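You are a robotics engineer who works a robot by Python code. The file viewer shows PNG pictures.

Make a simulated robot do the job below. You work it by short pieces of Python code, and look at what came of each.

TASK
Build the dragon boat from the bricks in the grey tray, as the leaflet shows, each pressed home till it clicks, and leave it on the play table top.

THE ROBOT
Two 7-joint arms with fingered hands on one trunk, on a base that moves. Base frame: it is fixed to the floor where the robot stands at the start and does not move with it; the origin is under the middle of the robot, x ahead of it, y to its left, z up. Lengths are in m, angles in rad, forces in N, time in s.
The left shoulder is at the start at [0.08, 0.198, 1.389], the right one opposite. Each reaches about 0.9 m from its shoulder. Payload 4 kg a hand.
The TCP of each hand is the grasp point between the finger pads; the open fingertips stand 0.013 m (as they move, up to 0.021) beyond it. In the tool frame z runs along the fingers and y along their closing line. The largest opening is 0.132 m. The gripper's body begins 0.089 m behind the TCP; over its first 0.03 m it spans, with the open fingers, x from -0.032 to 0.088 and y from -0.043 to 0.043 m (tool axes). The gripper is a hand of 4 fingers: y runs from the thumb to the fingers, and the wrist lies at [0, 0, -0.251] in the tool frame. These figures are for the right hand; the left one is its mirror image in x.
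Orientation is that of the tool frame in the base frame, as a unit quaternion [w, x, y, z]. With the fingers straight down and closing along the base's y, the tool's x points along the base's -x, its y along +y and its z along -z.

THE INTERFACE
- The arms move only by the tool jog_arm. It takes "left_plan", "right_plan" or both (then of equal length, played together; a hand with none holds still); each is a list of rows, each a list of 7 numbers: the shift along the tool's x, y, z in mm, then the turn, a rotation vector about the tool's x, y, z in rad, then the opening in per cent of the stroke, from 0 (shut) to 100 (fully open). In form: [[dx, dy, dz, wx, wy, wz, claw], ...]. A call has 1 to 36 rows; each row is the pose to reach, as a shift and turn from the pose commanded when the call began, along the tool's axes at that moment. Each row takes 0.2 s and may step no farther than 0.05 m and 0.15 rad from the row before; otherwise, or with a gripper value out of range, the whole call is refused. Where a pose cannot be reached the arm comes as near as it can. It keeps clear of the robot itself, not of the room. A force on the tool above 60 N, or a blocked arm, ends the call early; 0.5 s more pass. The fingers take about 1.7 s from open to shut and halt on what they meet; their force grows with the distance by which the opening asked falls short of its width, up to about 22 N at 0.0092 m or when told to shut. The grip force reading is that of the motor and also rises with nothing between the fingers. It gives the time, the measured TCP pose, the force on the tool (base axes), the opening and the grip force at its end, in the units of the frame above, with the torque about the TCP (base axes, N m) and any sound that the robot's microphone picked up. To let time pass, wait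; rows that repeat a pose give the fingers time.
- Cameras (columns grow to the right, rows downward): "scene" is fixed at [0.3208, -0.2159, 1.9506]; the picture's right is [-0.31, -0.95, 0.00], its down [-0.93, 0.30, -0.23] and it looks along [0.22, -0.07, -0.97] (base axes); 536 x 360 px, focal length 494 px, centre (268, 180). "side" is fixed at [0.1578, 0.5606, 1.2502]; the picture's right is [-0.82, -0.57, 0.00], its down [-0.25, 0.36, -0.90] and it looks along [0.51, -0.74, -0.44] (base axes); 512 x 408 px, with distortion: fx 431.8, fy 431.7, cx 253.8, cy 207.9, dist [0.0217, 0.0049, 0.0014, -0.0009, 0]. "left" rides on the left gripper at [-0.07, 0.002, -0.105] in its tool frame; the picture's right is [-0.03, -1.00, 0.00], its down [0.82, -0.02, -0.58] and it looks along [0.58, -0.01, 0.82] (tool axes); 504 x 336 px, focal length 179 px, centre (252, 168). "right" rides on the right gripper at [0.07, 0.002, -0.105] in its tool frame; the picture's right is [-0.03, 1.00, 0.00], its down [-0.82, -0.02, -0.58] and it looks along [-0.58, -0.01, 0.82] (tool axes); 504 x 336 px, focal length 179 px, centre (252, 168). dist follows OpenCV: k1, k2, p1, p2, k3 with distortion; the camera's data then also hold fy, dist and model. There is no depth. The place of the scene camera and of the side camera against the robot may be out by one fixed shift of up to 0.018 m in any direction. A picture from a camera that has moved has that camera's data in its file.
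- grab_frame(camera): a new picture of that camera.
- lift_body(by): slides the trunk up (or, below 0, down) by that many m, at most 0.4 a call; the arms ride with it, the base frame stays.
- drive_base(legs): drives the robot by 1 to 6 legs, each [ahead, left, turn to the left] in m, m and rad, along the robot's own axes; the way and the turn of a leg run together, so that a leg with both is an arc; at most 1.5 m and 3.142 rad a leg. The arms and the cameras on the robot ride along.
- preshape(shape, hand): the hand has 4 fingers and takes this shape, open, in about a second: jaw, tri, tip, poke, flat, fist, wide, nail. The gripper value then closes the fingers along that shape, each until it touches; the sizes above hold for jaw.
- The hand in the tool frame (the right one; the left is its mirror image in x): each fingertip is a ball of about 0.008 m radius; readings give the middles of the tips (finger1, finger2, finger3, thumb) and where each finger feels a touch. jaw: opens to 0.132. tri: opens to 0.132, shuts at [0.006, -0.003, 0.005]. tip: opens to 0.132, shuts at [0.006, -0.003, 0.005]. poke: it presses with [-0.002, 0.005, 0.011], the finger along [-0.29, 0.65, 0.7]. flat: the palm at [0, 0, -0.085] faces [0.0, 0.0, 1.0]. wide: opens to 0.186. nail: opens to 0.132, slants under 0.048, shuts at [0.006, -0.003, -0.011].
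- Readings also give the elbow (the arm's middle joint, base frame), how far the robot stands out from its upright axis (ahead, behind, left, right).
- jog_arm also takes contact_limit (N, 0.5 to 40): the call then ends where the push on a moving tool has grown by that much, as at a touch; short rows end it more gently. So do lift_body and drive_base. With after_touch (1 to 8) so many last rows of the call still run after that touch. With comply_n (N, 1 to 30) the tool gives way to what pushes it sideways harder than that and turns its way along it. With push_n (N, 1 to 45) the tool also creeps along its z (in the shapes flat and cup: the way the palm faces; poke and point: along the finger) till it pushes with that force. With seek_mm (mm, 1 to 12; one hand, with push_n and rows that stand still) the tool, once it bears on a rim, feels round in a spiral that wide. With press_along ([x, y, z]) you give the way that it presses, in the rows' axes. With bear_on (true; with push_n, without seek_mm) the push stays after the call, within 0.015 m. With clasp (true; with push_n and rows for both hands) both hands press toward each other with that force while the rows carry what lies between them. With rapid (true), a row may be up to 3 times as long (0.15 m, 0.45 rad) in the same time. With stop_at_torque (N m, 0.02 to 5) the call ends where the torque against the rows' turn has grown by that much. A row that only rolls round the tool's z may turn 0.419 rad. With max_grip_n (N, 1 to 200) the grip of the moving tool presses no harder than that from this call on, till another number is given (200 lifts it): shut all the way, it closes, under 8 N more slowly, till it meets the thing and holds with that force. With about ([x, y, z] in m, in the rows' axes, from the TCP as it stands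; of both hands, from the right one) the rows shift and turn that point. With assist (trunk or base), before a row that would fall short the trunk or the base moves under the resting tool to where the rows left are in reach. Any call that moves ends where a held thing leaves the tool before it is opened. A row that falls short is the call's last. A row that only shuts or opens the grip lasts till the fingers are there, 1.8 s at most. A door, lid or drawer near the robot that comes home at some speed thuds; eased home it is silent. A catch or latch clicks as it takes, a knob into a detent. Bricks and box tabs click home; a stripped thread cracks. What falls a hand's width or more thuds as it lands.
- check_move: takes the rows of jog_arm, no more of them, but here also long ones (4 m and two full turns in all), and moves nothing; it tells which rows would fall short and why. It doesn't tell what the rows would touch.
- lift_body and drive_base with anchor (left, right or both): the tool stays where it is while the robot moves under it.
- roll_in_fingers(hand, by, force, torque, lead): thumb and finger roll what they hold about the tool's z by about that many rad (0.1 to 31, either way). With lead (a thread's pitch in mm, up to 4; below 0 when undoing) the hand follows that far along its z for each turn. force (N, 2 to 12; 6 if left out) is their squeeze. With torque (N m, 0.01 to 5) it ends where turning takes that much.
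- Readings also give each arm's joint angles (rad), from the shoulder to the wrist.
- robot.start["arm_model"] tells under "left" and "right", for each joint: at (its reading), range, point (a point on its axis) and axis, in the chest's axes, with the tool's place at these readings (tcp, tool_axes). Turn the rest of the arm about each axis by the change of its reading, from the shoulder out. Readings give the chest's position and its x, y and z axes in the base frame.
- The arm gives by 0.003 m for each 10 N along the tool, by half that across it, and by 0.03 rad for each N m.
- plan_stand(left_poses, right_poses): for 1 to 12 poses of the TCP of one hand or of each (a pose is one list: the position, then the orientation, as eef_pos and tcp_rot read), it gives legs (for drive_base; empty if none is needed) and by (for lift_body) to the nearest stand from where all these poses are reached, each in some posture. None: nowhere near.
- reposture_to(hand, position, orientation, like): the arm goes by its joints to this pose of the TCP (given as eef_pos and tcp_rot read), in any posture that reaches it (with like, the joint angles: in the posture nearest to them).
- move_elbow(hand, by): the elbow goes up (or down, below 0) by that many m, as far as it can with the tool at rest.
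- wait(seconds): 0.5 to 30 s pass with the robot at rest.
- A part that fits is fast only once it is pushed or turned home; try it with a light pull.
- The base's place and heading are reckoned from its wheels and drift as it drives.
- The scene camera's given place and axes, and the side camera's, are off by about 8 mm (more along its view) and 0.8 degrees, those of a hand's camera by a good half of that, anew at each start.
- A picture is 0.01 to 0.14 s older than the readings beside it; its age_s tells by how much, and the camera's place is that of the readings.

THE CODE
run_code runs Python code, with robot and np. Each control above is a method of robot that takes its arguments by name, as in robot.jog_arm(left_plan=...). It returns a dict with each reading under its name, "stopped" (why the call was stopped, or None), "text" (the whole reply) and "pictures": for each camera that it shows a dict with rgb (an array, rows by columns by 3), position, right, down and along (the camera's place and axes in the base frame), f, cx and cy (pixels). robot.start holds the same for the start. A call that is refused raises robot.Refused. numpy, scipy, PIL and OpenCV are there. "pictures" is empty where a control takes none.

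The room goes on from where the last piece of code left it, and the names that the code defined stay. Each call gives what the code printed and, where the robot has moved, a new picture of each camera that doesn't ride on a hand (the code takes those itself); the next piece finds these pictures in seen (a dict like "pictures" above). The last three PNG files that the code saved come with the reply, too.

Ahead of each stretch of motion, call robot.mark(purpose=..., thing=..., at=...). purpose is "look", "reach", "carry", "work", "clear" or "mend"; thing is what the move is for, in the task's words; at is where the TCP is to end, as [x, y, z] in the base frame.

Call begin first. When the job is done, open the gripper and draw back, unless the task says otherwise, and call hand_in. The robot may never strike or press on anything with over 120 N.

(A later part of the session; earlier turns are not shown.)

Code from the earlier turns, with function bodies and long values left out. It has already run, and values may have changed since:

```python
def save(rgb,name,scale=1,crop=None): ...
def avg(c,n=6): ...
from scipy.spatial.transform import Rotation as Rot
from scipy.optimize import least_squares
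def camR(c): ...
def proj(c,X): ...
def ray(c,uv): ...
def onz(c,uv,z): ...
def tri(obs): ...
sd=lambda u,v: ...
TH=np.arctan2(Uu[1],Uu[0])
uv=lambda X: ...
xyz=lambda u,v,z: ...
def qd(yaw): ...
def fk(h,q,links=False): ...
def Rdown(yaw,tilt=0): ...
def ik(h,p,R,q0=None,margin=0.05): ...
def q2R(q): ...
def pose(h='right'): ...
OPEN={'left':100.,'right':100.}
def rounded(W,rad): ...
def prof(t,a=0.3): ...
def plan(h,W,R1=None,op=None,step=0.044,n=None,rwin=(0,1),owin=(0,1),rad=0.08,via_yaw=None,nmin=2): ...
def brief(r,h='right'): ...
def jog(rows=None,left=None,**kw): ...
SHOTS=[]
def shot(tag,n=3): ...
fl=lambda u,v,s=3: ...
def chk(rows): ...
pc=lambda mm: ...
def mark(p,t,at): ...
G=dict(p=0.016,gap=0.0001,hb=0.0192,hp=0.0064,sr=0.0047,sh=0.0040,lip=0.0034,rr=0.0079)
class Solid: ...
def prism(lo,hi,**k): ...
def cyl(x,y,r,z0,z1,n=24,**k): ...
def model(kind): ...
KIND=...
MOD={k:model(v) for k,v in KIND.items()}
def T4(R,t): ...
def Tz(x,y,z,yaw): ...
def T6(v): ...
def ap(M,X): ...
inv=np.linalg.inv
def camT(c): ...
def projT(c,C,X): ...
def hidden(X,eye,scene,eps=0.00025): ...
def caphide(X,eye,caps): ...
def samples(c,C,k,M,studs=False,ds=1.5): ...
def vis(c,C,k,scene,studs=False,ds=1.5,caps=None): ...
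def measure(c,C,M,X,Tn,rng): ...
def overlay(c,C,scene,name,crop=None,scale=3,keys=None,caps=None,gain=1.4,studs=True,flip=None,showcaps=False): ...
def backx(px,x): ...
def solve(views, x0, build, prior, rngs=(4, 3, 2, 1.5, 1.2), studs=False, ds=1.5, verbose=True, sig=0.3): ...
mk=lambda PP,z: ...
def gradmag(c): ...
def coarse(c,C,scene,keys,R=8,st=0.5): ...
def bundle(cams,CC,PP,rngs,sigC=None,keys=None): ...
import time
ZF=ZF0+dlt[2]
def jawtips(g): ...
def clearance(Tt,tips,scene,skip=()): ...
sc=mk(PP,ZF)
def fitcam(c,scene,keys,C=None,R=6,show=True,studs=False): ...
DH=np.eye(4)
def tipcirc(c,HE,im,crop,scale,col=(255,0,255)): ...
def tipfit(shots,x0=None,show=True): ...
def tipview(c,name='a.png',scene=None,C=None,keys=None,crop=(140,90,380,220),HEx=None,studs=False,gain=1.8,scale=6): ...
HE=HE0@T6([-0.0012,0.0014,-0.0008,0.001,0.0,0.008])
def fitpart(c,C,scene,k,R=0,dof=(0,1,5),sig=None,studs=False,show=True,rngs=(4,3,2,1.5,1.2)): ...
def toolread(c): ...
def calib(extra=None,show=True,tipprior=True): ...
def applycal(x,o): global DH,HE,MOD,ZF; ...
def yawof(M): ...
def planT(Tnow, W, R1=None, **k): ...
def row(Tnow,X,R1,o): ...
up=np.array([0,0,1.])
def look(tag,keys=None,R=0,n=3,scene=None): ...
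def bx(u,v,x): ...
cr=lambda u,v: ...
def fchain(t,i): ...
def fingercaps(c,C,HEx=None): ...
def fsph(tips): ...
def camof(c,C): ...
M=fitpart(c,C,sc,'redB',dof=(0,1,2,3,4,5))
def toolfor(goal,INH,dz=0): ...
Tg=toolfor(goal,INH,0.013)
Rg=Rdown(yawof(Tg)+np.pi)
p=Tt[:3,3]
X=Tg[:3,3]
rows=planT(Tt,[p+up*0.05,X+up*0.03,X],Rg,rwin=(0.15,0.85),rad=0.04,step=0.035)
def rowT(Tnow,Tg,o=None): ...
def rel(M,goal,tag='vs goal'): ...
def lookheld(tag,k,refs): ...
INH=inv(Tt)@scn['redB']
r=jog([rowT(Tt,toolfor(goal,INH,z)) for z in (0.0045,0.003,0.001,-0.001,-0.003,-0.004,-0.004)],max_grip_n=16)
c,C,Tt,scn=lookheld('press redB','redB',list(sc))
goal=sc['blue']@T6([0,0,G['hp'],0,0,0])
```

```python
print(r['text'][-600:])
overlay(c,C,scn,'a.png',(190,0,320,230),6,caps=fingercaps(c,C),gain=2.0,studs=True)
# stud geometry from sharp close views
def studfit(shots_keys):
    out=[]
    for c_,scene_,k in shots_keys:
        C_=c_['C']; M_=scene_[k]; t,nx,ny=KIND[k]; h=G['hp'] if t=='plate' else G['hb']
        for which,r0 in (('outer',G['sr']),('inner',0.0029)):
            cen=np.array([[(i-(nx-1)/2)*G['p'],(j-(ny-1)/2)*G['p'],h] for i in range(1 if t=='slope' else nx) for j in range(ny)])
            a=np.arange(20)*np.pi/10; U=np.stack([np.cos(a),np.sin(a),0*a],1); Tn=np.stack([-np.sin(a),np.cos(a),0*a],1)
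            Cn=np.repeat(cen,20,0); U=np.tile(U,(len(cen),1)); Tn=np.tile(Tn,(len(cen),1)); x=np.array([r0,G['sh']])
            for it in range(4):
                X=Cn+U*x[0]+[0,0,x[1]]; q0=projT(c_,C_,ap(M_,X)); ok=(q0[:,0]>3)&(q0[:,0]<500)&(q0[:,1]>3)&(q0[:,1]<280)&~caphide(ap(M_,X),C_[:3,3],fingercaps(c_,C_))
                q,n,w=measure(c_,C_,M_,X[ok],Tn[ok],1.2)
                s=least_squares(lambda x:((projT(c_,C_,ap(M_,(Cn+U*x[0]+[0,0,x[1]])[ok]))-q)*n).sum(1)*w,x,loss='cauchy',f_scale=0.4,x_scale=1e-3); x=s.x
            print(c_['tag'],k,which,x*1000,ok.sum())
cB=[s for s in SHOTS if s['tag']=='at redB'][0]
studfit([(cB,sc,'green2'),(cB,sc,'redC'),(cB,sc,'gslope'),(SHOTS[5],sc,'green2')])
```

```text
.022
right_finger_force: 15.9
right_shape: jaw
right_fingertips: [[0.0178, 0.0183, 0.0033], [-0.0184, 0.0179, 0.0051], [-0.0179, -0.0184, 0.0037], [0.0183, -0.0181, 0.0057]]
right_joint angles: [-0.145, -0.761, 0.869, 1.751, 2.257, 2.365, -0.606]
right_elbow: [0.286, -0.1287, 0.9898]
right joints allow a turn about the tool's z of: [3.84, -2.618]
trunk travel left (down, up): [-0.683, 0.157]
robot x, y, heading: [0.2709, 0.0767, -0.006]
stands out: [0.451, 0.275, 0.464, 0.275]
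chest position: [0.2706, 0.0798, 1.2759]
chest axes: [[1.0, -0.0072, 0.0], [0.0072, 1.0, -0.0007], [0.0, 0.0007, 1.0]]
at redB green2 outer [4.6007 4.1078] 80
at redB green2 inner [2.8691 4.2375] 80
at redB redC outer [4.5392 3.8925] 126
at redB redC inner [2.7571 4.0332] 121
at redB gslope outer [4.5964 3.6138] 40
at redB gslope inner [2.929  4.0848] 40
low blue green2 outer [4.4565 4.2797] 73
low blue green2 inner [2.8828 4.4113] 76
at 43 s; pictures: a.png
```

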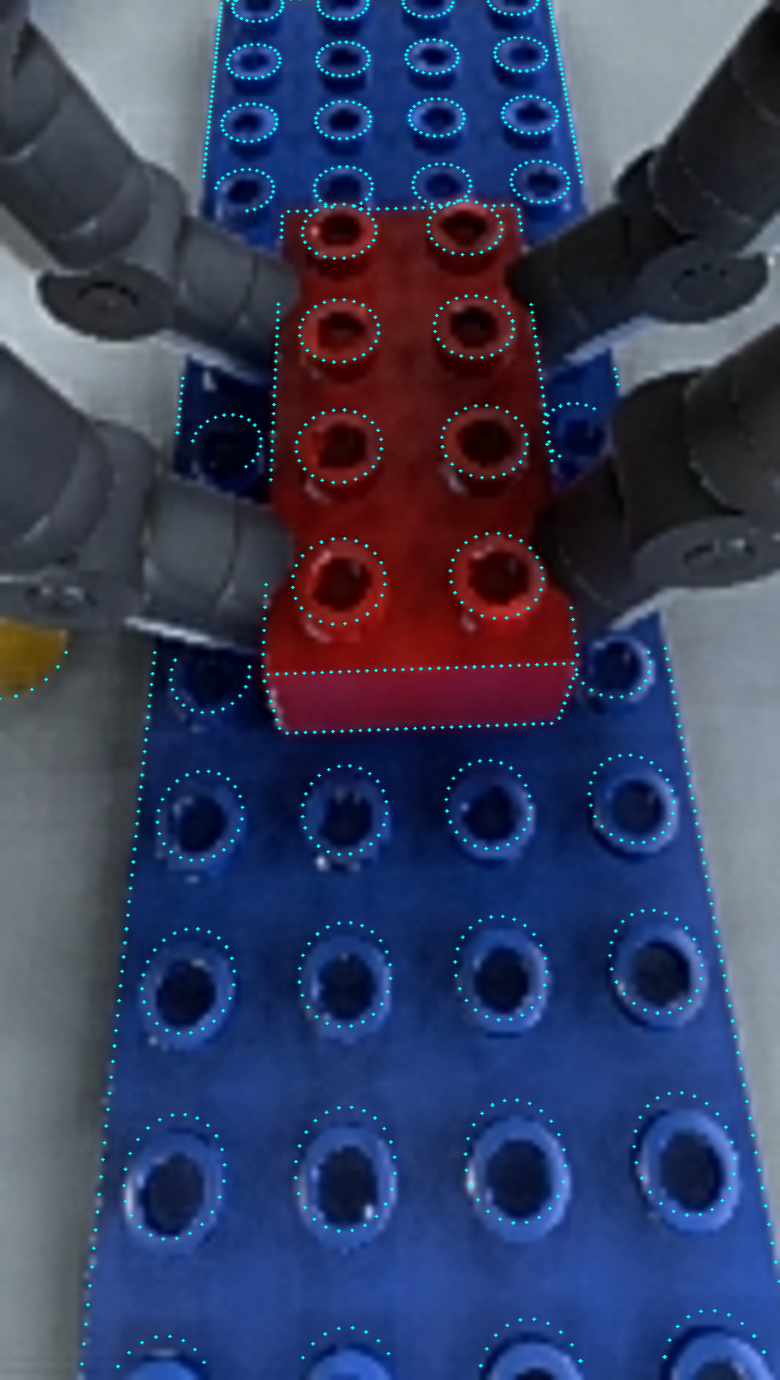

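```python
lib4=r'''
def model(kind,G_=None):
    g=G if G_ is None else G_
    t,nx,ny=kind; p=g['p']; a=nx*p/2-g['gap']; b=ny*p/2-g['gap']; h=g['hp'] if t in('plate','tile') else g['hb']
    if t=='round': S=[cyl(0,0,g['rr'],0,h)]
    elif t=='slope':
        pr=[(-a,0),(a,0),(a,g['lip']),(-nx*p/2+p,h),(-a,h)]
        S=[prism([(x,-b,z) for x,z in pr],[(x,b,z) for x,z in pr])]
    else:
        pr=[(-a,-b),(a,-b),(a,b),(-a,b)]; S=[prism([(x,y,0) for x,y in pr],[(x,y,h) for x,y in pr])]
    if t!='tile':
        for i in range(1 if t=='slope' else nx):
            for j in range(ny):
                for r_ in (g['sr'],g['si']): S.append(cyl((i-(nx-1)/2)*p,(j-(ny-1)/2)*p,r_,h,h+g['sh'],n=16,stud=True))
    return S
def pack(S):
    V=[];Ed=[];N=[];d=[];o=0;fo=0
    for s in S:
        for a,b,f,g,sm in s.E:
            if s.stud and not(s.V[a][2]>s.c[2] and s.V[b][2]>s.c[2]): continue
            Ed.append((a+o,b+o,f+fo,g+fo,sm,s.stud))
        V.append(s.V); N.append(s.N); d.append(s.d); o+=len(s.V); fo+=len(s.N)
    return np.vstack(V),np.array(Ed,int),np.vstack(N),np.concatenate(d)
def remodel():
    global MOD,PK,OCC
    cache={v:model(v) for v in set(KIND.values())}; pk={v:pack(cache[v]) for v in cache}
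    MOD={k:[s for i,s in enumerate(cache[v]) if i==0 or i%2==1] for k,v in KIND.items()}; PK={k:pk[v] for k,v in KIND.items()}
LAST={}
def samples(c,C,k,M,studs=False,ds=1.5):
    V,E,N,d=PK[k]; eye=ap(inv(M),C[:3,3]); fr=N@eye-d>0; f,g=fr[E[:,2]],fr[E[:,3]]
    ok=(f|g)&~((E[:,4]==1)&(f==g))
    if not studs: ok&=E[:,5]==0
    E=E[ok]; A_,B_=V[E[:,0]],V[E[:,1]]; mid=(A_+B_)/2; dep=(ap(M,mid)-C[:3,3])@C[:3,2]
    ok=(dep>0.02)&((E[:,5]==0)|(c['f']*0.0017/np.maximum(dep,1e-3)>1.55)); E,A_,B_,mid=E[ok],A_[ok],B_[ok],mid[ok]
    if len(E)==0: return np.zeros((0,3)),np.zeros((0,3)),np.zeros(0)
    lp=np.linalg.norm(projT(c,C,ap(M,mid+(B_-A_)*0.01))-projT(c,C,ap(M,mid)),axis=1)*100; ln=np.linalg.norm(B_-A_,axis=1)
    n=np.where(ln>0.003,np.clip(lp/ds,1,250).astype(int),1); I=np.repeat(np.arange(len(E)),n); j=np.arange(len(I))-np.repeat(np.cumsum(n)-n,n)
    m=np.minimum(1/np.maximum(lp,1e-3),0.5)[I]; t=np.where(n[I]>1,m+(1-2*m)*j/np.maximum(n[I]-1,1),0.5)
    LAST['ab']=np.c_[E[I,0],E[I,1],t]
    return A_[I]+(B_-A_)[I]*t[:,None],((B_-A_)/ln[:,None])[I],(np.minimum(1,lp/ds)*np.where(E[:,5]==1,0.5,1))[I]
def vis(c,C,k,scene,studs=False,ds=1.5,caps=None):
    M=scene[k]; X,Tn,W=samples(c,C,k,M,studs,ds)
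    if len(X)==0: return X,Tn,W
    Xw=ap(M,X); q=projT(c,C,Xw); h,w=c['rgb'].shape[:2]
    ok=((Xw-C[:3,3])@C[:3,2]>0.02)&(q[:,0]>2)&(q[:,0]<w-2)&(q[:,1]>2)&(q[:,1]<h-2)
    if 'tips' in c: ok&=q[:,1]<286
    if caps is not None and len(caps): ok&=~caphide(Xw,C[:3,3],caps)
    i=np.where(ok)[0]
    if len(i):
        e=C[:3,3]; D_=Xw[i]-e; D_/=np.linalg.norm(D_,axis=1,keepdims=True); near={}
        for kk,MM in scene.items():
            w_=ap(MM,MOD[kk][0].c)-e
            if (np.linalg.norm(w_-D_*(D_@w_)[:,None],axis=1)<MOD[kk][0].rad+0.006).any(): near[kk]=MM
        ok[i]=~hidden(Xw[i],e,near)
    LAST['ab']=LAST['ab'][ok]
    return X[ok],Tn[ok],W[ok]
'''
open('lib4.py','w').write(lib4); exec(lib4)
G['si']=0.00285; G['sr']=0.00457; G['sh']=0.0042; remodel()
tagi={s['tag']:i for i,s in enumerate(SHOTS)}
redB0=T4(np.eye(3),[0,0,0]); Mred=Tz(*xyz(0.7607,-0.0758,ZF),TH+np.radians(-167.3))
def bigbundle(items,free_cam=('f','k1'),rngs=(1.5,1.2,1.2),gfree=('gap','hb','hp','sh','sr','si')):
    # items: (shot, {part: variable name}); POSE[name]=4x4 on the floor
    global KC
    names=sorted({v for c_,m in items for v in m.values()}); n=len(items)
    for rng in rngs:
        t0=time.time(); obs=[]
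        dV={}
        for gk in gfree:
            g2=dict(G); g2[gk]+=1e-4
            for v in set(KIND.values()): dV[(gk,v)]=(pack(model(v,g2))[0]-PK[[k for k in KIND if KIND[k]==v][0]][0])/1e-4
        rowsJ=[];R_=[];Wt=[]; NP=6*n+3*len(names)+len(gfree)+4
        for i,(c_,m) in enumerate(items):
            C_=c_['C']; scene={k:POSE[v] for k,v in m.items()}; hand='tips' in c_; caps=fingercaps(c_,C_) if hand else None
            for k,v in m.items():
                X,Tn,W=vis(c_,C_,k,scene,True,1.5,caps)
                if len(X)<4: continue
                ab=LAST['ab']; M_=scene[k]; q,nn,w=measure(c_,C_,M_,X,Tn,rng)
                fn=lambda C2,M2,X2,c2=c_:((projT(c2,C2,ap(M2,X2))-q)*nn).sum(1)
                r0=fn(C_,M_,X); J=np.zeros((len(X),NP))
                for j in range(6): J[:,6*i+j]=(fn(C_@T6(np.eye(6)[j]*1e-5),M_,X)-r0)/1e-5
                for j,dd in enumerate((0,1,5)): J[:,6*n+3*names.index(v)+j]=(fn(C_,M_@T6(np.eye(6)[dd]*1e-5),X)-r0)/1e-5
                for j,gk in enumerate(gfree):
                    d_=dV[(gk,KIND[k])]; dX=d_[ab[:,0].astype(int)]*(1-ab[:,2:])+d_[ab[:,1].astype(int)]*ab[:,2:]
                    J[:,6*n+3*len(names)+j]=(fn(C_,M_,X+dX*1e-5)-r0)/1e-5
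                if hand:
                    J[:,-4]=(fn(C_,M_,X,dict(c_,f=c_['f']+.01))-r0)/.01
                    J[:,-3]=(fn(C_,M_,X,dict(c_,dist=[c_.get('dist',[0])[0]+1e-4,0,0,0,0]))-r0)/1e-4
                    J[:,-2]=nn[:,0]; J[:,-1]=nn[:,1]
                rowsJ.append(J); R_.append(r0); Wt.append(np.sqrt(w*W))
        J=np.vstack(rowsJ); r0=np.concatenate(R_); w0=np.concatenate(Wt)
        pr=np.r_[np.tile([.01]*3+[.02]*3,n),np.tile([.002,.002,.05],len(names)),[.001]*len(gfree),[3 if 'f' in free_cam else 1e-6,.02 if 'k1' in free_cam else 1e-9],[2 if 'c' in free_cam else 1e-6]*2]
        dx=np.zeros(NP)
        for it in range(6):
            e=r0+J@dx; w=w0/np.sqrt(1+(e/0.35)**2)/0.6; Jw=J*w[:,None]*pr; H=Jw.T@Jw+np.eye(NP); dx=-np.linalg.solve(H,Jw.T@(r0*w))*pr
        sg=np.sqrt(np.diag(np.linalg.inv(H)))*pr
        for i,(c_,m) in enumerate(items): c_['C']=c_['C']@T6(dx[6*i:6*i+6])
        for j,v in enumerate(names): a=dx[6*n+3*j:6*n+3*j+3]; POSE[v]=POSE[v]@T6([a[0],a[1],0,0,0,a[2]])
        for j,gk in enumerate(gfree): G[gk]+=dx[6*n+3*len(names)+j]
        remodel(); KC=KC+dx[-4:]
        for c_ in SHOTS: setK(c_)
        print('n',len(r0),'med',np.median(np.abs(r0+J@dx)[w0>.5]).round(3),{k:round(G[k]*1000,3) for k in gfree},'K',KC,'sg',sg[-4:],round(time.time()-t0))
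KC=np.array([178.9,0,252.,168.])
def setK(c_): c_['f']=KC[0]; c_['dist']=[KC[1],0,0,0,0]; c_['cx'],c_['cy']=KC[2:]
POSE={k:v.copy() for k,v in sc.items() if k!='blue'}; POSE['redB']=Mred
POSE['blue0']=SHOTS[5]['C']@inv(SHOTS[5]['C'])@fitpart(SHOTS[5],SHOTS[5]['C'],{**sc,'blue':sc['blue']@T6([0.004,0.009,0,0,0,-0.04])},'blue',R=6)
POSE['blue1']=sc['blue'].copy()
base={k:k for k in KIND if k!='blue'}
items=[(SHOTS[i],{**base,'blue':'blue0'}) for i in (0,1,4,5,7)]+[(SHOTS[tagi[t]],{**base,'blue':'blue1'}) for t in ('try3','at redB')]
bigbundle(items,free_cam=())
bigbundle(items,free_cam=('f','k1','c'),rngs=(1.2,1.2))
```

```text
pts 362 med|e| 0.105 inl 1.00
blue moved [ 0.9459 -1.3127  0.    ] [ 0.      0.     -0.5464] sg [0.0003 0.     0.0009]
n 13961 med 0.17 {'gap': np.float64(0.263), 'hb': np.float64(18.386), 'hp': np.float64(5.648), 'sh': np.float64(4.28), 'sr': np.float64(4.55), 'si': np.float64(2.791)} K [178.9  -0.  252.  168. ] sg [0. 0. 0. 0.] 5
n 13937 med 0.167 {'gap': np.float64(0.304), 'hb': np.float64(18.36), 'hp': np.float64(5.601), 'sh': np.float64(4.285), 'sr': np.float64(4.561), 'si': np.float64(2.802)} K [178.9  -0.  252.  168. ] sg [0. 0. 0. 0.] 5
n 13938 med 0.166 {'gap': np.float64(0.309), 'hb': np.float64(18.353), 'hp': np.float64(5.593), 'sh': np.float64(4.286), 'sr': np.float64(4.564), 'si': np.float64(2.803)} K [178.9  -0.  252.  168. ] sg [0. 0. 0. 0.] 5
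n 13937 med 0.166 {'gap': np.float64(0.31), 'hb': np.float64(18.342), 'hp': np.float64(5.591), 'sh': np.float64(4.278), 'sr': np.float64(4.563), 'si': np.float64(2.803)} K [178.6257  -0.0006 252.179  167.9122] sg [0.3474 0.0004 0.2082 0.3433] 6
n 13935 med 0.166 {'gap': np.float64(0.31), 'hb': np.float64(18.337), 'hp': np.float64(5.591), 'sh': np.float64(4.279), 'sr': np.float64(4.564), 'si': np.float64(2.804)} K [178.6399  -0.0006 252.1932 167.8977] sg [0.3483 0.0004 0.2084 0.3439] 5
at 43 s; pictures: none, as the robot has not moved
```

```python
src=open('lib4.py').read()
src=src.replace("S=[cyl(0,0,g['rr'],0,h)]","S=[cyl(0,0,g['rr'],g['z0'],h)]").replace("pr=[(-a,0),(a,0),","pr=[(-a,g['z0']),(a,g['z0']),").replace("[(x,y,0) for x,y in pr]","[(x,y,g['z0']) for x,y in pr]")
open('lib4.py','w').write(src); exec(src)
KC=np.array([178.9,0,252.,168.])
for c_ in SHOTS: setK(c_)
dz=1.2*G['p']-G['hb']; G['z0']=0.0006; G['hb']=1.2*G['p']; G['hp']=0.4*G['p']; remodel()
for c_ in SHOTS:
    if 'C' in c_: c_['C'][2,3]+=0.0006
bigbundle(items,free_cam=(),gfree=('gap','z0','sh','sr','si','rr','lip'),rngs=(1.5,1.2,1.2))
for k in sc: sc[k]=POSE['blue1' if k=='blue' else k].copy()
def fitjoint(c,scn,fixed,moving,C=None,rngs=(2,1.5,1.2,1.2),show=True):
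    # camera pose from the fixed parts, and the poses of the moving ones {key:dof}, in one fit
    C=c['C'] if C is None else C; ks=list(moving); nd=[len(moving[k]) for k in ks]
    def build(x):
        s=dict(scn); o=6
        for k,n in zip(ks,nd):
            v=np.zeros(6); v[list(moving[k])]=x[o:o+n]; s[k]=scn[k]@T6(v); o+=n
        return [C@T6(x[:6])],[s]
    pr=np.concatenate([[.004]*3+[.01]*3]+[np.array([.004,.004,.002,.02,.02,.06])[list(moving[k])] for k in ks])
    x,sg,info=solve([(c,list(fixed)+ks)],np.zeros(len(pr)),build,lambda x:x/pr,rngs=rngs,studs=True,verbose=show)
    Cs,Sc=build(x); c['C']=Cs[0]; return Cs[0],Sc[0]
for t in ('hover redB','pre redB','press redB'):
    c=SHOTS[tagi[t]]; Tt=c['C']@inv(HE); s_={**sc,'redB':Tt@INH}
    if t=='press redB': s_['redB']=scn['redB']
    C,s_=fitjoint(c,s_,list(sc),{'redB':range(6)}); rel(s_['redB'],sc['blue']@T6([0,0,G['hp'],0,0,0]),t); print((HE@inv(C)@s_['redB'])[:3,3])
scn=s_
overlay(c,C,scn,'a.png',(190,0,320,230),6,caps=fingercaps(c,C),gain=2.0,studs=True)
```

```text
n 13938 med 0.167 {'gap': np.float64(0.32), 'z0': np.float64(0.531), 'sh': np.float64(4.282), 'sr': np.float64(4.562), 'si': np.float64(2.801), 'rr': np.float64(7.489), 'lip': np.float64(4.461)} K [178.9   0.  252.  168. ] sg [0. 0. 0. 0.] 6
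n 13925 med 0.165 {'gap': np.float64(0.321), 'z0': np.float64(0.526), 'sh': np.float64(4.276), 'sr': np.float64(4.562), 'si': np.float64(2.804), 'rr': np.float64(7.455), 'lip': np.float64(5.056)} K [178.9   0.  252.  168. ] sg [0. 0. 0. 0.] 6
n 13933 med 0.165 {'gap': np.float64(0.322), 'z0': np.float64(0.528), 'sh': np.float64(4.272), 'sr': np.float64(4.561), 'si': np.float64(2.804), 'rr': np.float64(7.451), 'lip': np.float64(6.629)} K [178.9   0.  252.  168. ] sg [0. 0. 0. 0.] 6
pts 1893 med|e| 0.177 inl 0.87
hover redB [ 1.92  0.08 12.51] [-0.23 -0.14  0.33]
[ 0.0011 -0.0004  0.0188]
pts 1951 med|e| 0.179 inl 0.87
pre redB [-0.69 -0.83  4.96] [-0.15 -0.05  0.25]
[ 0.0012 -0.0004  0.0187]
pts 2049 med|e| 0.182 inl 0.85
press redB [-0.8   0.51  4.93] [-0.52 -0.49  0.04]
[0.0014 0.0001 0.0151]
at 43 s; pictures: a.png
```

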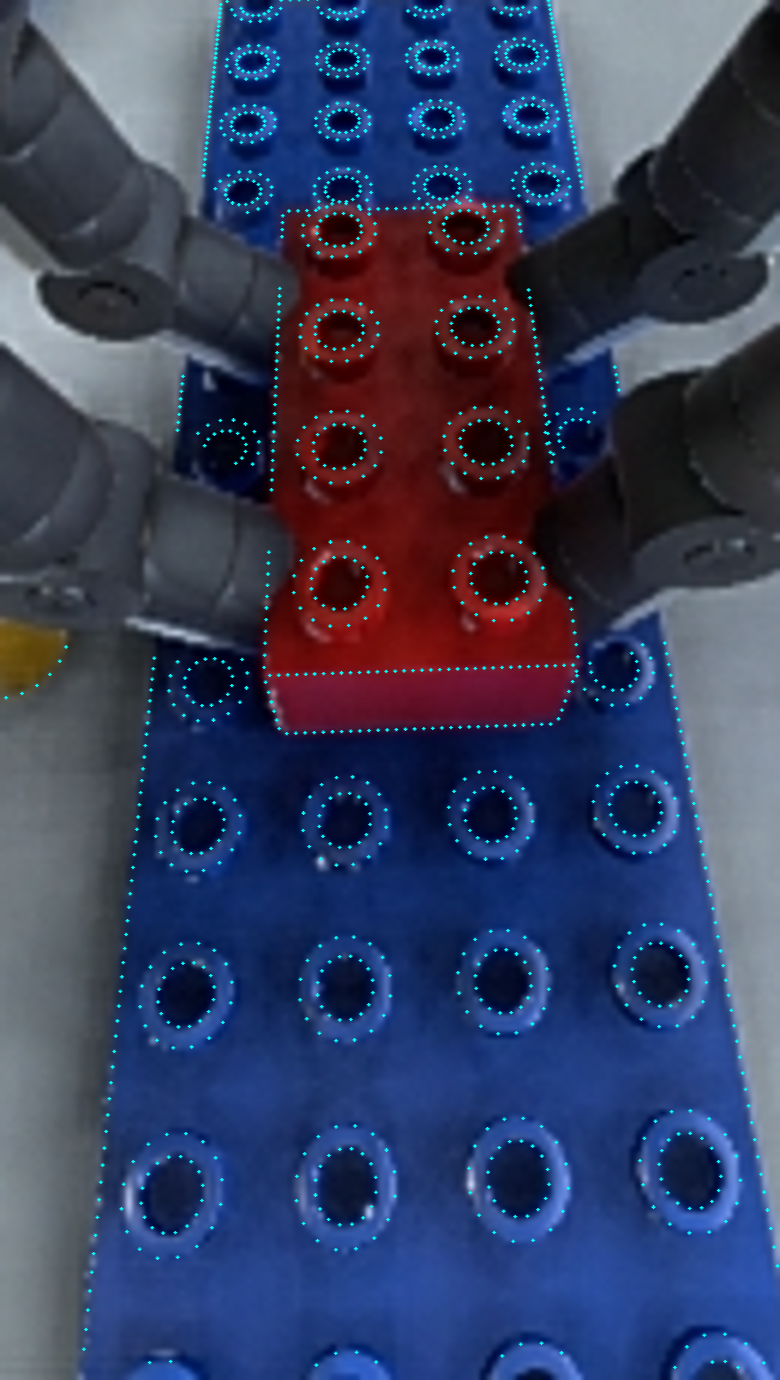

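```python
G['lip']=0.0042; remodel()
o=OPEN['right']
# tool x = plate x, tool y = -plate y
r=jog([[0,0,-4,0,0,0,o],[0.4,0.0,-7.5,0,0,0,o],[1.0,-0.1,-8,0,0,0,o]])
def held(tag,k,goal,fixed=None,moving=None,show=False,Min=None):
    c=shot(tag); setK(c); C0=camT(c)@DH; Min=INH if Min is None else Min
    fixed=list(sc) if fixed is None else fixed
    s_={**sc,k:C0@inv(HE)@Min}
    C=fitcam(c,s_,fixed,R=3,show=False); s_[k]=C@inv(HE)@Min
    s_[k]=fitpart(c,C,s_,k,dof=(0,1,2),R=3,show=False)
    mv={k:range(6)}; mv.update(moving or {})
    C,s_=fitjoint(c,s_,[f for f in fixed if f not in mv],mv)
    Tt=C@inv(HE); return c,C,Tt,s_
INH=HE@inv(C)@scn['redB']
c,C,Tt,scn=held('shift redB','redB',None,moving={'blue':(0,1,5)})
rel(scn['blue'],sc['blue'],'plate moved'); sc['blue']=scn['blue']; goal=sc['blue']@T6([0,0,G['hp'],0,0,0]); rel(scn['redB'],goal); print((inv(Tt)@scn['redB'])[:3,3])
```

```text
t 43.4 stop None | pos [ 0.5854 -0.0874  0.7954] uvz [0.5906 0.0387 0.7954] yaw-TH 94.13 z [-0.0041  0.0017 -1.    ] | F [-0.2, -0.2, -0.1] M [-0.01, 0.02, -0.04] gap 0.0214 grip 15.4
    right_fingertips: [[0.0177, 0.017, 0.0057], [-0.0176, 0.0182, 0.0053], [-0.0179, -0.0184, 0.0037], [0.0183, -0.0181, 0.0057]]
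    right_touch: [[0.0188, 0.0153, 0.0041], [-0.0183, 0.0158, 0.0057], [-0.0182, -0.0165, 0.0051], [0.0185, -0.0147, 0.0046]]
    right joints allow a turn about the tool's z of: [4.014, -2.443]
pts 1958 med|e| 0.179 inl 0.87
plate moved [-0.04  0.26  0.  ] [0. 0. 0.]
vs goal [ 0.4  -0.49  8.28] [-0.77 -0.4  -0.1 ]
[0.0014 0.0001 0.0149]
at 43 s; pictures: scene, side
```

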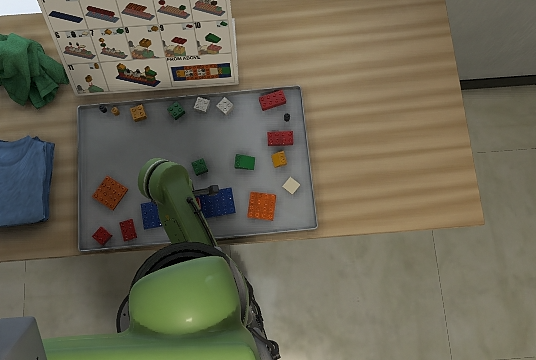

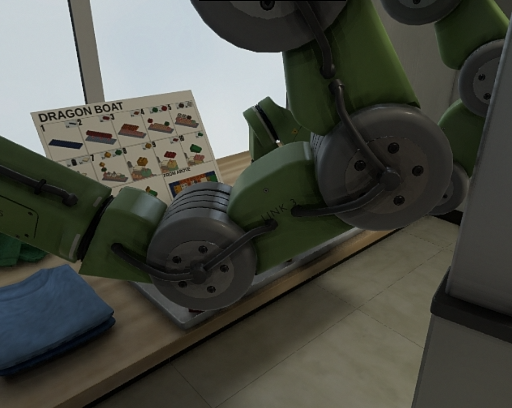

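```python
INH=inv(Tt)@scn['redB']; o=OPEN['right']
r=jog([[0,0,0,0,0,0,o]]*3,push_n=22,seek_mm=2.5,max_grip_n=200)
c,C,Tt,scn=held('seek redB','redB',None,moving={'blue':(0,1,5)})
rel(scn['blue'],sc['blue'],'plate moved'); sc['blue']=scn['blue']; goal=sc['blue']@T6([0,0,G['hp'],0,0,0]); rel(scn['redB'],goal); print((inv(Tt)@scn['redB'])[:3,3])
overlay(c,C,scn,'a.png',(170,40,330,220),6,caps=fingercaps(c,C),gain=2.0,studs=True)
```

```text
t 48.8 stop stopped in row 3 (right hand): the held thing left the tool; the commanded pose is now the measured one | pos [ 0.5863 -0.086   0.7946] uvz [0.5912 0.0403 0.7946] yaw-TH 94.05 z [-0.0085  0.0006 -1.    ] | F [0.1, -0.9, 0.8] M [0.0, 0.02, 0.0] gap 0.0147 grip 0.0
    right_mean force: [-0.1, -0.31, 5.12]
    right_fingertips: [[0.0174, 0.0149, 0.0052], [-0.0187, 0.0155, 0.0055], [-0.0178, -0.0146, 0.0048], [0.018, -0.0163, 0.0046]]
    right joints allow a turn about the tool's z of: [4.014, -2.618]
    the right tool went since the first touch: [-0.0001, 0.0018, 0.0045]
    heard: click
    stopped in row 3 (right hand): the held thing left the tool; the commanded pose is now the measured one
pts 914 med|e| 0.173 inl 0.81
plate moved [-0.38 -0.02  0.  ] [ 0.    0.   -0.38]
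vs goal [-2.52  1.24 10.55] [-0.8 -0.3  0.6]
[-0.0001 -0.0013  0.0125]
at 49 s; pictures: scene, side, a.png
```

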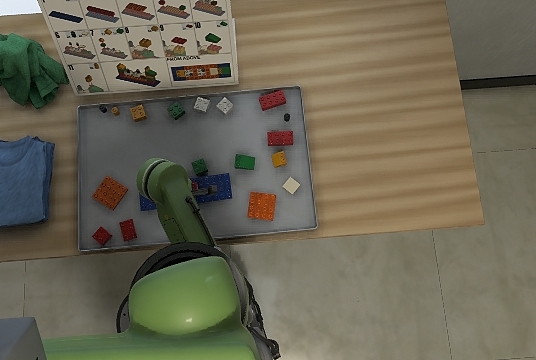

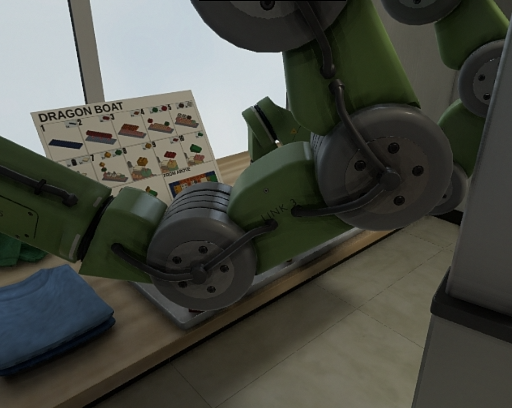

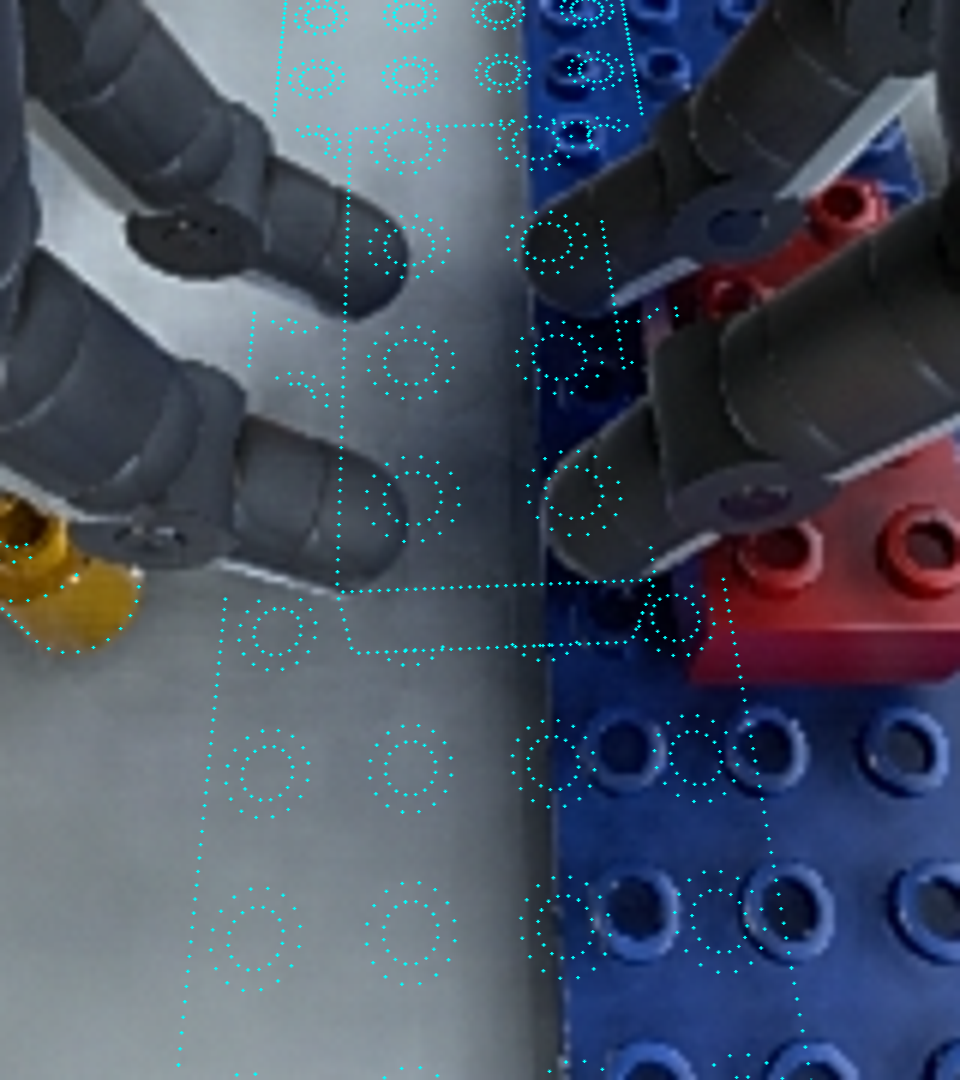

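```python
save(np.clip(c['rgb']*1.4,0,255)[::-1,::-1],'a.png',3)
s2=avg('scene',3); save(s2,'b.png',5,(70,80,330,260))
print(r['text'][-900:])
```

```text
scene 0.5462557862079512
: [0.1, -0.9, 0.8]
right_mean force: [-0.1, -0.31, 5.12]
right_moment: [0.0, 0.02, 0.0]
right_finger_gap: 0.0147
right_finger_force: 0.0
right_shape: jaw
right_fingertips: [[0.0174, 0.0149, 0.0052], [-0.0187, 0.0155, 0.0055], [-0.0178, -0.0146, 0.0048], [0.018, -0.0163, 0.0046]]
right_joint angles: [-0.148, -0.766, 0.885, 1.749, 2.238, 2.393, -0.62]
right_elbow: [0.2886, -0.1278, 0.9951]
right joints allow a turn about the tool's z of: [4.014, -2.618]
the right tool went since the first touch: [-0.0001, 0.0018, 0.0045]
trunk travel left (down, up): [-0.685, 0.155]
robot x, y, heading: [0.2709, 0.0767, -0.006]
stands out: [0.452, 0.275, 0.464, 0.275]
chest position: [0.2705, 0.0801, 1.2755]
chest axes: [[1.0, -0.0071, -0.0006], [0.0071, 1.0, -0.0004], [0.0006, 0.0004, 1.0]]
heard: click
stopped in row 3 (right hand): the held thing left the tool; the commanded pose is now the measured one
at 49 s; pictures: a.png, b.png
```

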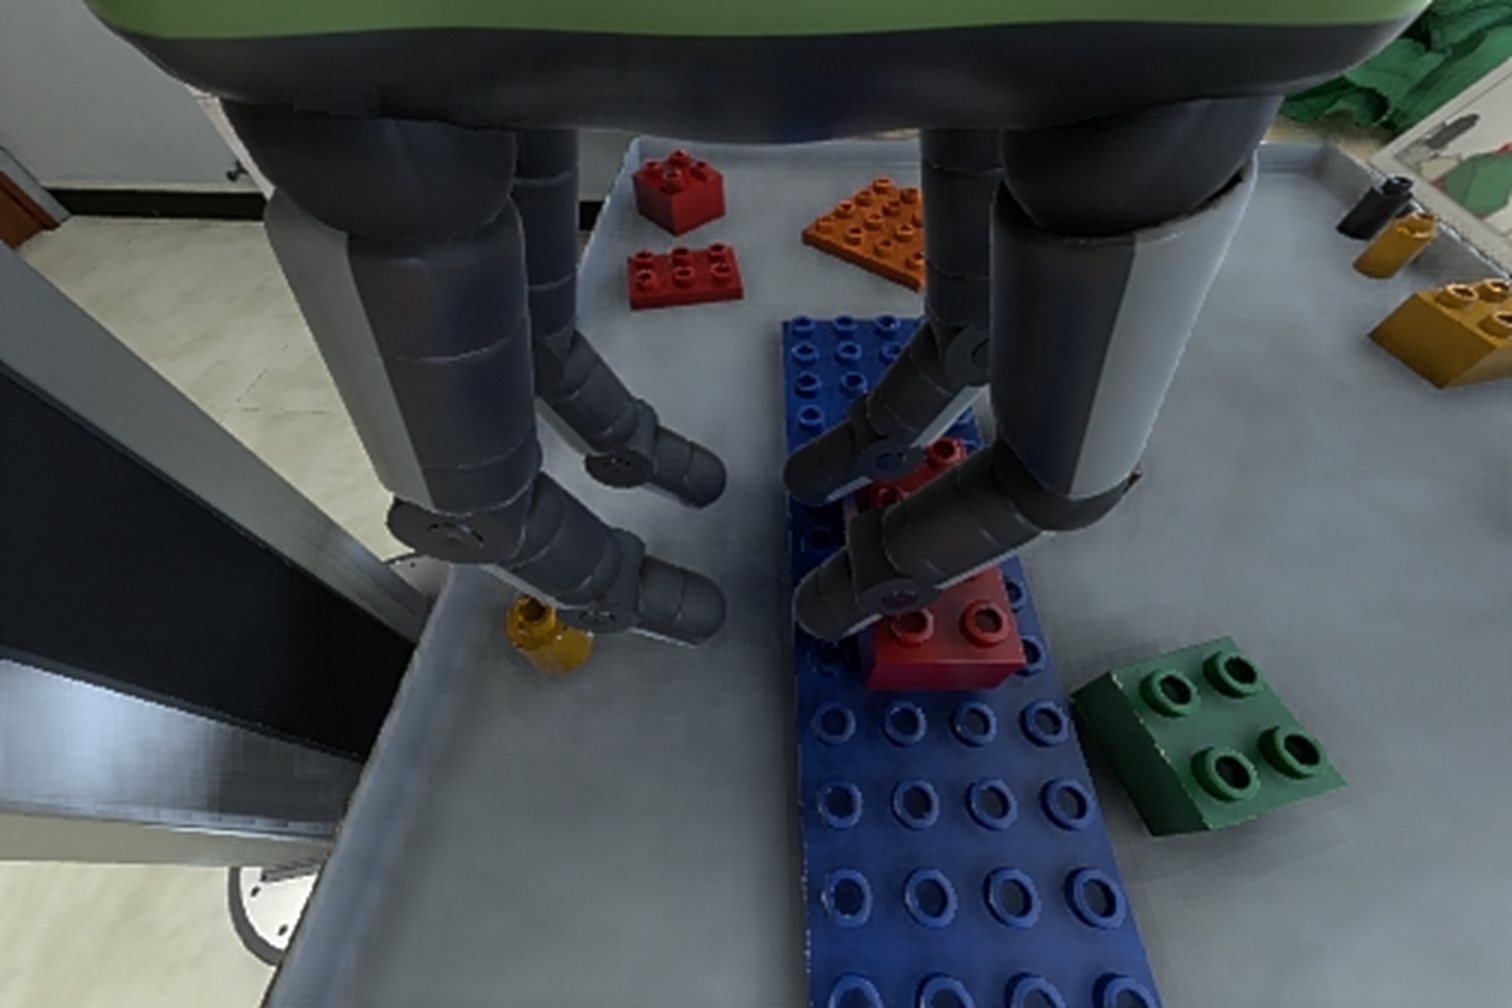

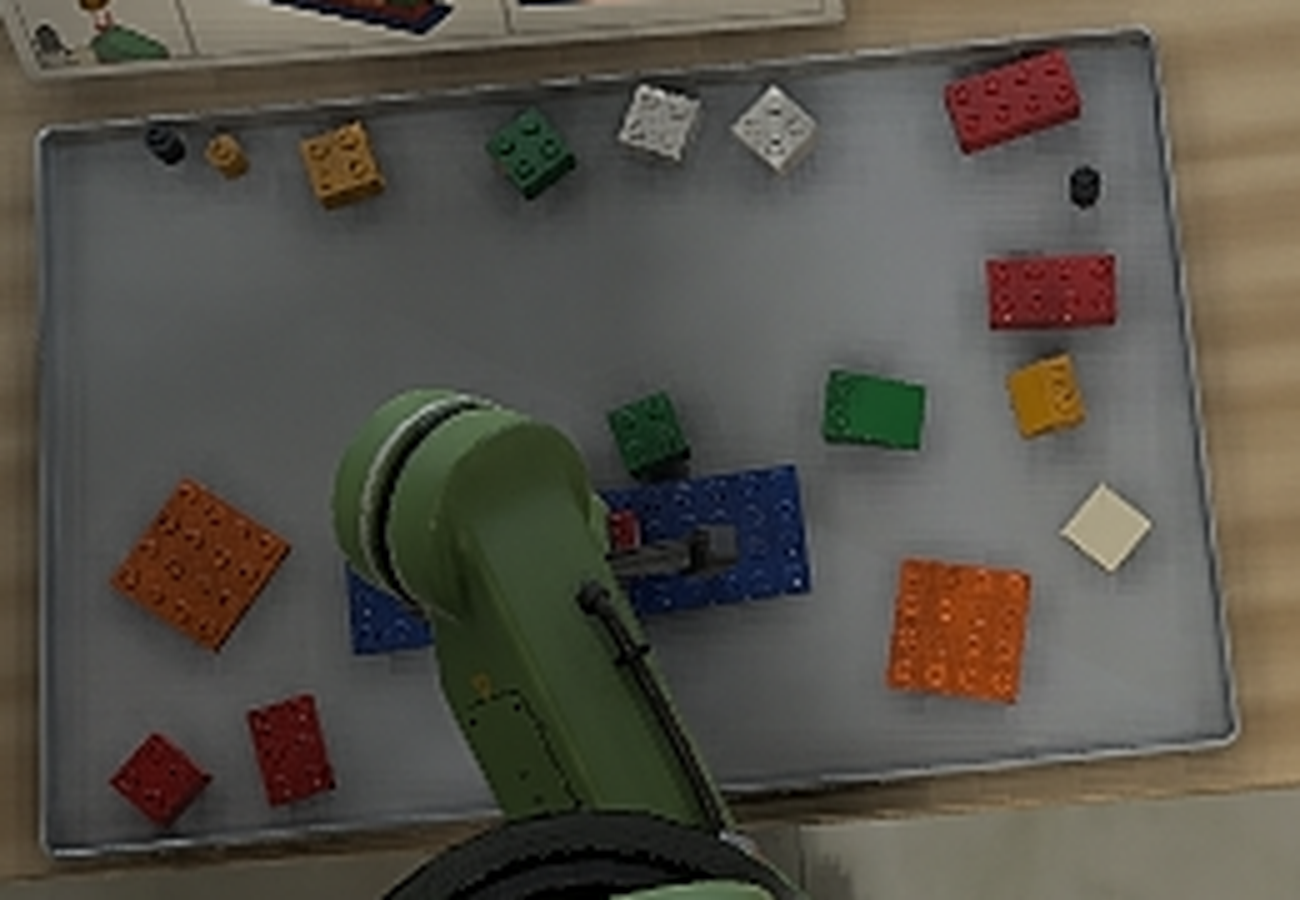

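```python
GOAL={'blue':(6.5,1.5,0,0),'redB':(6.5,1.5,1,0),'redC':(2.5,1.5,1,0),'redA':(10.5,1.5,1,0),'orangeR':(4.5,1.5,4,0),'orangeL':(8.5,1.5,4,0),
'red22':(1.5,1.5,4,0),'green2':(11.5,1.5,4,0),'white1':(3.5,1.5,5,0),'white2':(6.5,1.5,5,0),'brown':(9.5,1.5,5,0),
'black2':(4,1,8,0),'black1':(7,2,8,0),'tile':(9.5,1.5,8,0),'green1':(1.5,1.5,7,0),'yslope':(1.5,1.5,10,0),'yellow':(11.5,1.5,7,0),
'redplate':(12,1.5,10,0),'gslope':(12,1.5,11,0),'yround1':(11,2,14,0),'yround2':(11,1,14,0)}
def slot(k):
    a,b,l,y=GOAL[k]; return Tz((a-6.5)*G['p'],(b-1.5)*G['p'],l*G['hp'],y)
BUILT=['blue','redB']
def withboat(scene,B):
    s=dict(scene)
    for k in BUILT: s[k]=B@slot(k)
    return s
loose=[k for k in sc if k not in BUILT]
C=fitcam(c,sc,[k for k in loose if k not in('green2','brown')],R=0)
cc=camof(c,C); a=onz(cc,[fl(783,321),fl(806,1000)],ZF+G['hp']); ex=(a[1]-a[0])/np.linalg.norm(a[1]-a[0]); ey=np.cross(up,ex)
B=Tz(*(a[0]+ex*7*G['p']+ey*2*G['p']-up*G['hp']),np.arctan2(ex[1],ex[0]))
def fitboat(c,C,scene,B,free=(),rngs=(3,2,1.5,1.2,1.2),camfree=True,others=(),show=True,sigB=(.004,.004,.04),sigC=(.003,.003,.003,.005,.005,.005)):
    # boat pose (x,y,yaw), camera, and free parts {key:dof} together
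    free=dict(free); ks=list(free); nd=[len(free[k]) for k in ks]
    def build(x):
        s=withboat(scene,B@T6([x[6],x[7],0,0,0,x[8]])); o=9
        for k,n in zip(ks,nd):
            v=np.zeros(6); v[list(free[k])]=x[o:o+n]; s[k]=(scene[k] if k not in BUILT else s[k])@T6(v); o+=n
        return [C@T6(x[:6])],[s]
    pr=np.concatenate([np.array(sigC)*(1 if camfree else 1e-3),sigB]+[np.array([.004,.004,.002,.02,.02,.06])[list(free[k])] for k in ks])
    keys=list(dict.fromkeys(list(BUILT)+ks+list(others)))
    x,sg,info=solve([(c,keys)],np.zeros(len(pr)),build,lambda x:x/pr,rngs=rngs,studs=True,verbose=show)
    Cs,Sc=build(x); c['C']=Cs[0]; c['info']=info; return Cs[0],Sc[0],B@T6([x[6],x[7],0,0,0,x[8]])
C,s_,B=fitboat(c,C,sc,B,{'green2':(0,1,5),'redB':range(6)},others=[k for k in loose if k!='brown'])
print('boat',uv(B[:3,3]),np.degrees(yawof(B)-TH)); rel(s_['redB'],B@slot('redB'),'seated brick'); rel(s_['green2'],sc['green2'],'green2 moved')
sc=withboat({**sc,'green2':s_['green2']},B); Tt=C@inv(HE); print('tool over floor',Tt[2,3]-ZF)
overlay(c,C,sc,'a.png',(20,0,400,290),3.5,caps=fingercaps(c,C),gain=1.6)
```

```text
pts 428 med|e| 0.139 inl 0.88
cam dev (cam axes) [-0.001   0.0003  0.0005] [0.0022 0.0007 0.0052] sg [0.0004 0.0005 0.0004 0.0021 0.0015 0.0006]
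pts 1776 med|e| 0.165 inl 0.91
boat [0.6338 0.0427 0.7651] -87.80027004033421
seated brick [ 0.5  -0.49  0.95] [ 0.18 -0.33  0.04]
green2 moved [0.01 0.03 0.  ] [0. 0. 0.]
tool over floor 0.029460188371808416
at 49 s; pictures: a.png
```

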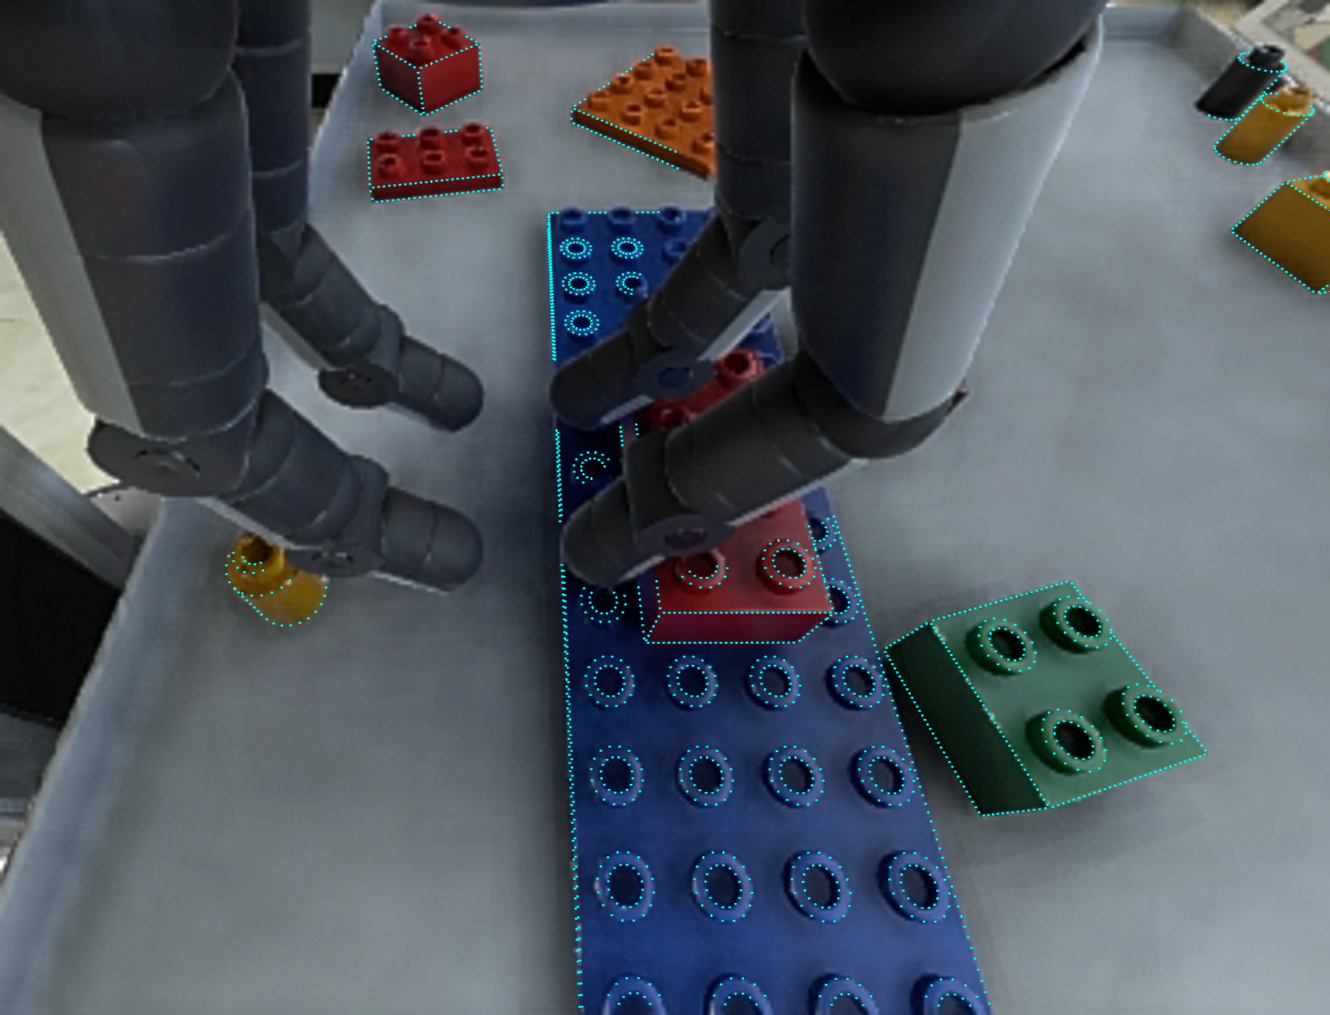

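```python
_shot=shot
def shot(tag,n=3):
    c=_shot(tag,n); setK(c); return c
X=ap(sc['redB'],[0,0,0.018]); R1=Rdown(yawof(B)+np.pi); p=Tt[:3,3]
rows=planT(Tt,[p+up*0.024,X+up*0.029,X],R1,op=pc(43),owin=(0.3,0.6),rad=0.015,step=0.014); print(len(rows))
mark('mend','blue plate with red brick',X)
r=jog(rows,max_grip_n=6)
c=shot('regrip'); C=fitcam(c,sc,list(sc),R=3); C,s_,B=fitboat(c,C,sc,B,{'redB':range(6)},others=loose); rel(s_['redB'],B@slot('redB'),'seated brick'); sc=withboat(sc,B); Tt=C@inv(HE)
print(inv(Tt)@sc['redB'])
```

```text
8
t 50.9 stop None | pos [ 0.627  -0.0923  0.7901] uvz [0.6323 0.0428 0.7901] yaw-TH 91.94 z [-0.0046 -0.0038 -1.    ] | F [0.2, -1.0, 0.4] M [-0.02, -0.02, 0.01] gap 0.0425 grip 0.0
    right_fingertips: [[0.0175, 0.0288, 0.0047], [-0.0181, 0.0285, 0.0052], [-0.0177, -0.0286, 0.0051], [0.0182, -0.0304, 0.0055]]
    right joints allow a turn about the tool's z of: [3.84, -2.618]
pts 990 med|e| 0.150 inl 0.91
cam dev (cam axes) [-0.0008  0.0013  0.0002] [ 0.0029 -0.0009  0.0065] sg [0.0001 0.0001 0.0001 0.0008 0.0006 0.0004]
pts 2246 med|e| 0.181 inl 0.88
seated brick [ 0.47 -0.06  1.01] [ 0.16 -0.05 -0.13]
[[ 1.     -0.0032  0.0015 -0.0002]
 [-0.0032 -1.      0.0022 -0.0005]
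 [ 0.0015 -0.0022 -1.      0.0177]
 [ 0.      0.      0.      1.    ]]
at 51 s; pictures: scene, side
```

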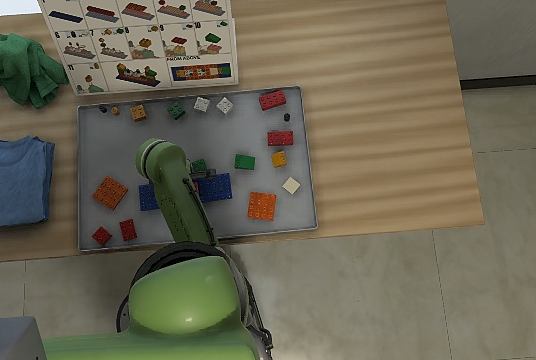

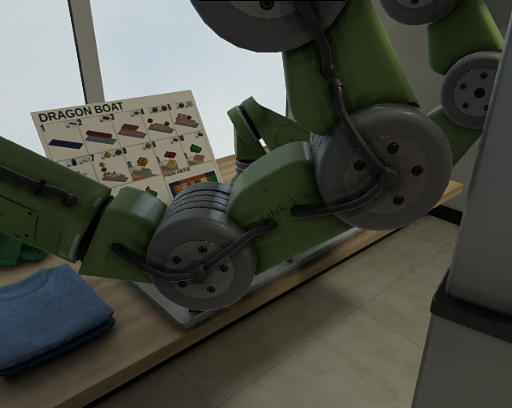

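```python
r=jog([[0,-0.5,0,0,0,0,pc(35)],[0,-0.5,0,0,0,0,pc(20)],[0,-0.5,0,0,0,0,pc(20)]],max_grip_n=6)
mark('carry','blue plate with red brick',xyz(0.66,-0.35,0.787))
o=OPEN['right']
r=jog([[0,0,-z,0,0,0,o] for z in (4,12,22,30)])
c=shot('lift boat'); Bin=inv(Tt)@B
C0=camT(c)@DH; s_=withboat(sc,C0@inv(HE)@Bin); C=fitcam(c,s_,loose,R=3); Tt=C@inv(HE); s_=withboat(sc,Tt@Bin)
s_['blue']=fitpart(c,C,s_,'blue',dof=range(6),studs=True); print(inv(Tt)@s_['blue'],Bin)
overlay(c,C,s_,'a.png',(20,0,480,290),3,caps=fingercaps(c,C),gain=1.6,studs=False)
```

```text
t 52.4 stop None | pos [ 0.6278 -0.0937  0.793 ] uvz [0.6334 0.0416 0.793 ] yaw-TH 92.02 z [-0.0005 -0.0056 -1.    ] | F [-0.6, -1.7, 13.5] M [-0.06, -0.05, -0.03] gap 0.0249 grip 5.6
    right_mean force: [-0.61, -0.32, 5.1]
    right_fingertips: [[0.0183, 0.0203, 0.0049], [-0.0186, 0.0211, 0.0049], [-0.0178, -0.0194, 0.0038], [0.0185, -0.0189, 0.0052]]
    right joints allow a turn about the tool's z of: [3.84, -2.618]
t 53.7 stop None | pos [ 0.6273 -0.0931  0.8211] uvz [0.6328 0.042  0.8211] yaw-TH 92.10 z [-0.0046 -0.0039 -1.    ] | F [-0.7, -0.3, -1.3] M [-0.01, -0.04, 0.02] gap 0.0199 grip 1.5
    right_fingertips: [[0.0182, 0.0159, 0.0045], [-0.0185, 0.0164, 0.0041], [-0.0174, -0.0166, 0.0044], [0.0172, -0.0142, 0.0035]]
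    right_touch: [[0.0142, 0.0152, 0.0129], [-0.0229, 0.0159, 0.0136], [-0.0137, -0.0155, 0.013], [0.0217, -0.016, 0.013]]
    right joints allow a turn about the tool's z of: [4.014, -2.443]
pts 503 med|e| 0.132 inl 0.92
cam dev (cam axes) [-0.0013 -0.0006  0.0002] [0.0024 0.0001 0.0048] sg [0.0002 0.0003 0.0001 0.0012 0.0009 0.0006]
pts 338 med|e| 0.560 inl 0.46
blue moved [-0.4257  0.3755 -3.6829] [0.535  2.0672 0.2804] sg [0.0001 0.0001 0.0003 0.0109 0.0039 0.0016]
[[ 0.9993 -0.0079  0.0376 -0.0006]
 [-0.0084 -0.9999  0.0113 -0.0009]
 [ 0.0375 -0.0116 -0.9992  0.0277]
 [ 0.      0.      0.      1.    ]] [[ 1.     -0.0032  0.0015 -0.0002]
 [-0.0032 -1.      0.0022 -0.0005]
 [ 0.0015 -0.0022 -1.      0.024 ]
 [ 0.      0.      0.      1.    ]]
at 54 s; pictures: scene, side, a.png
```

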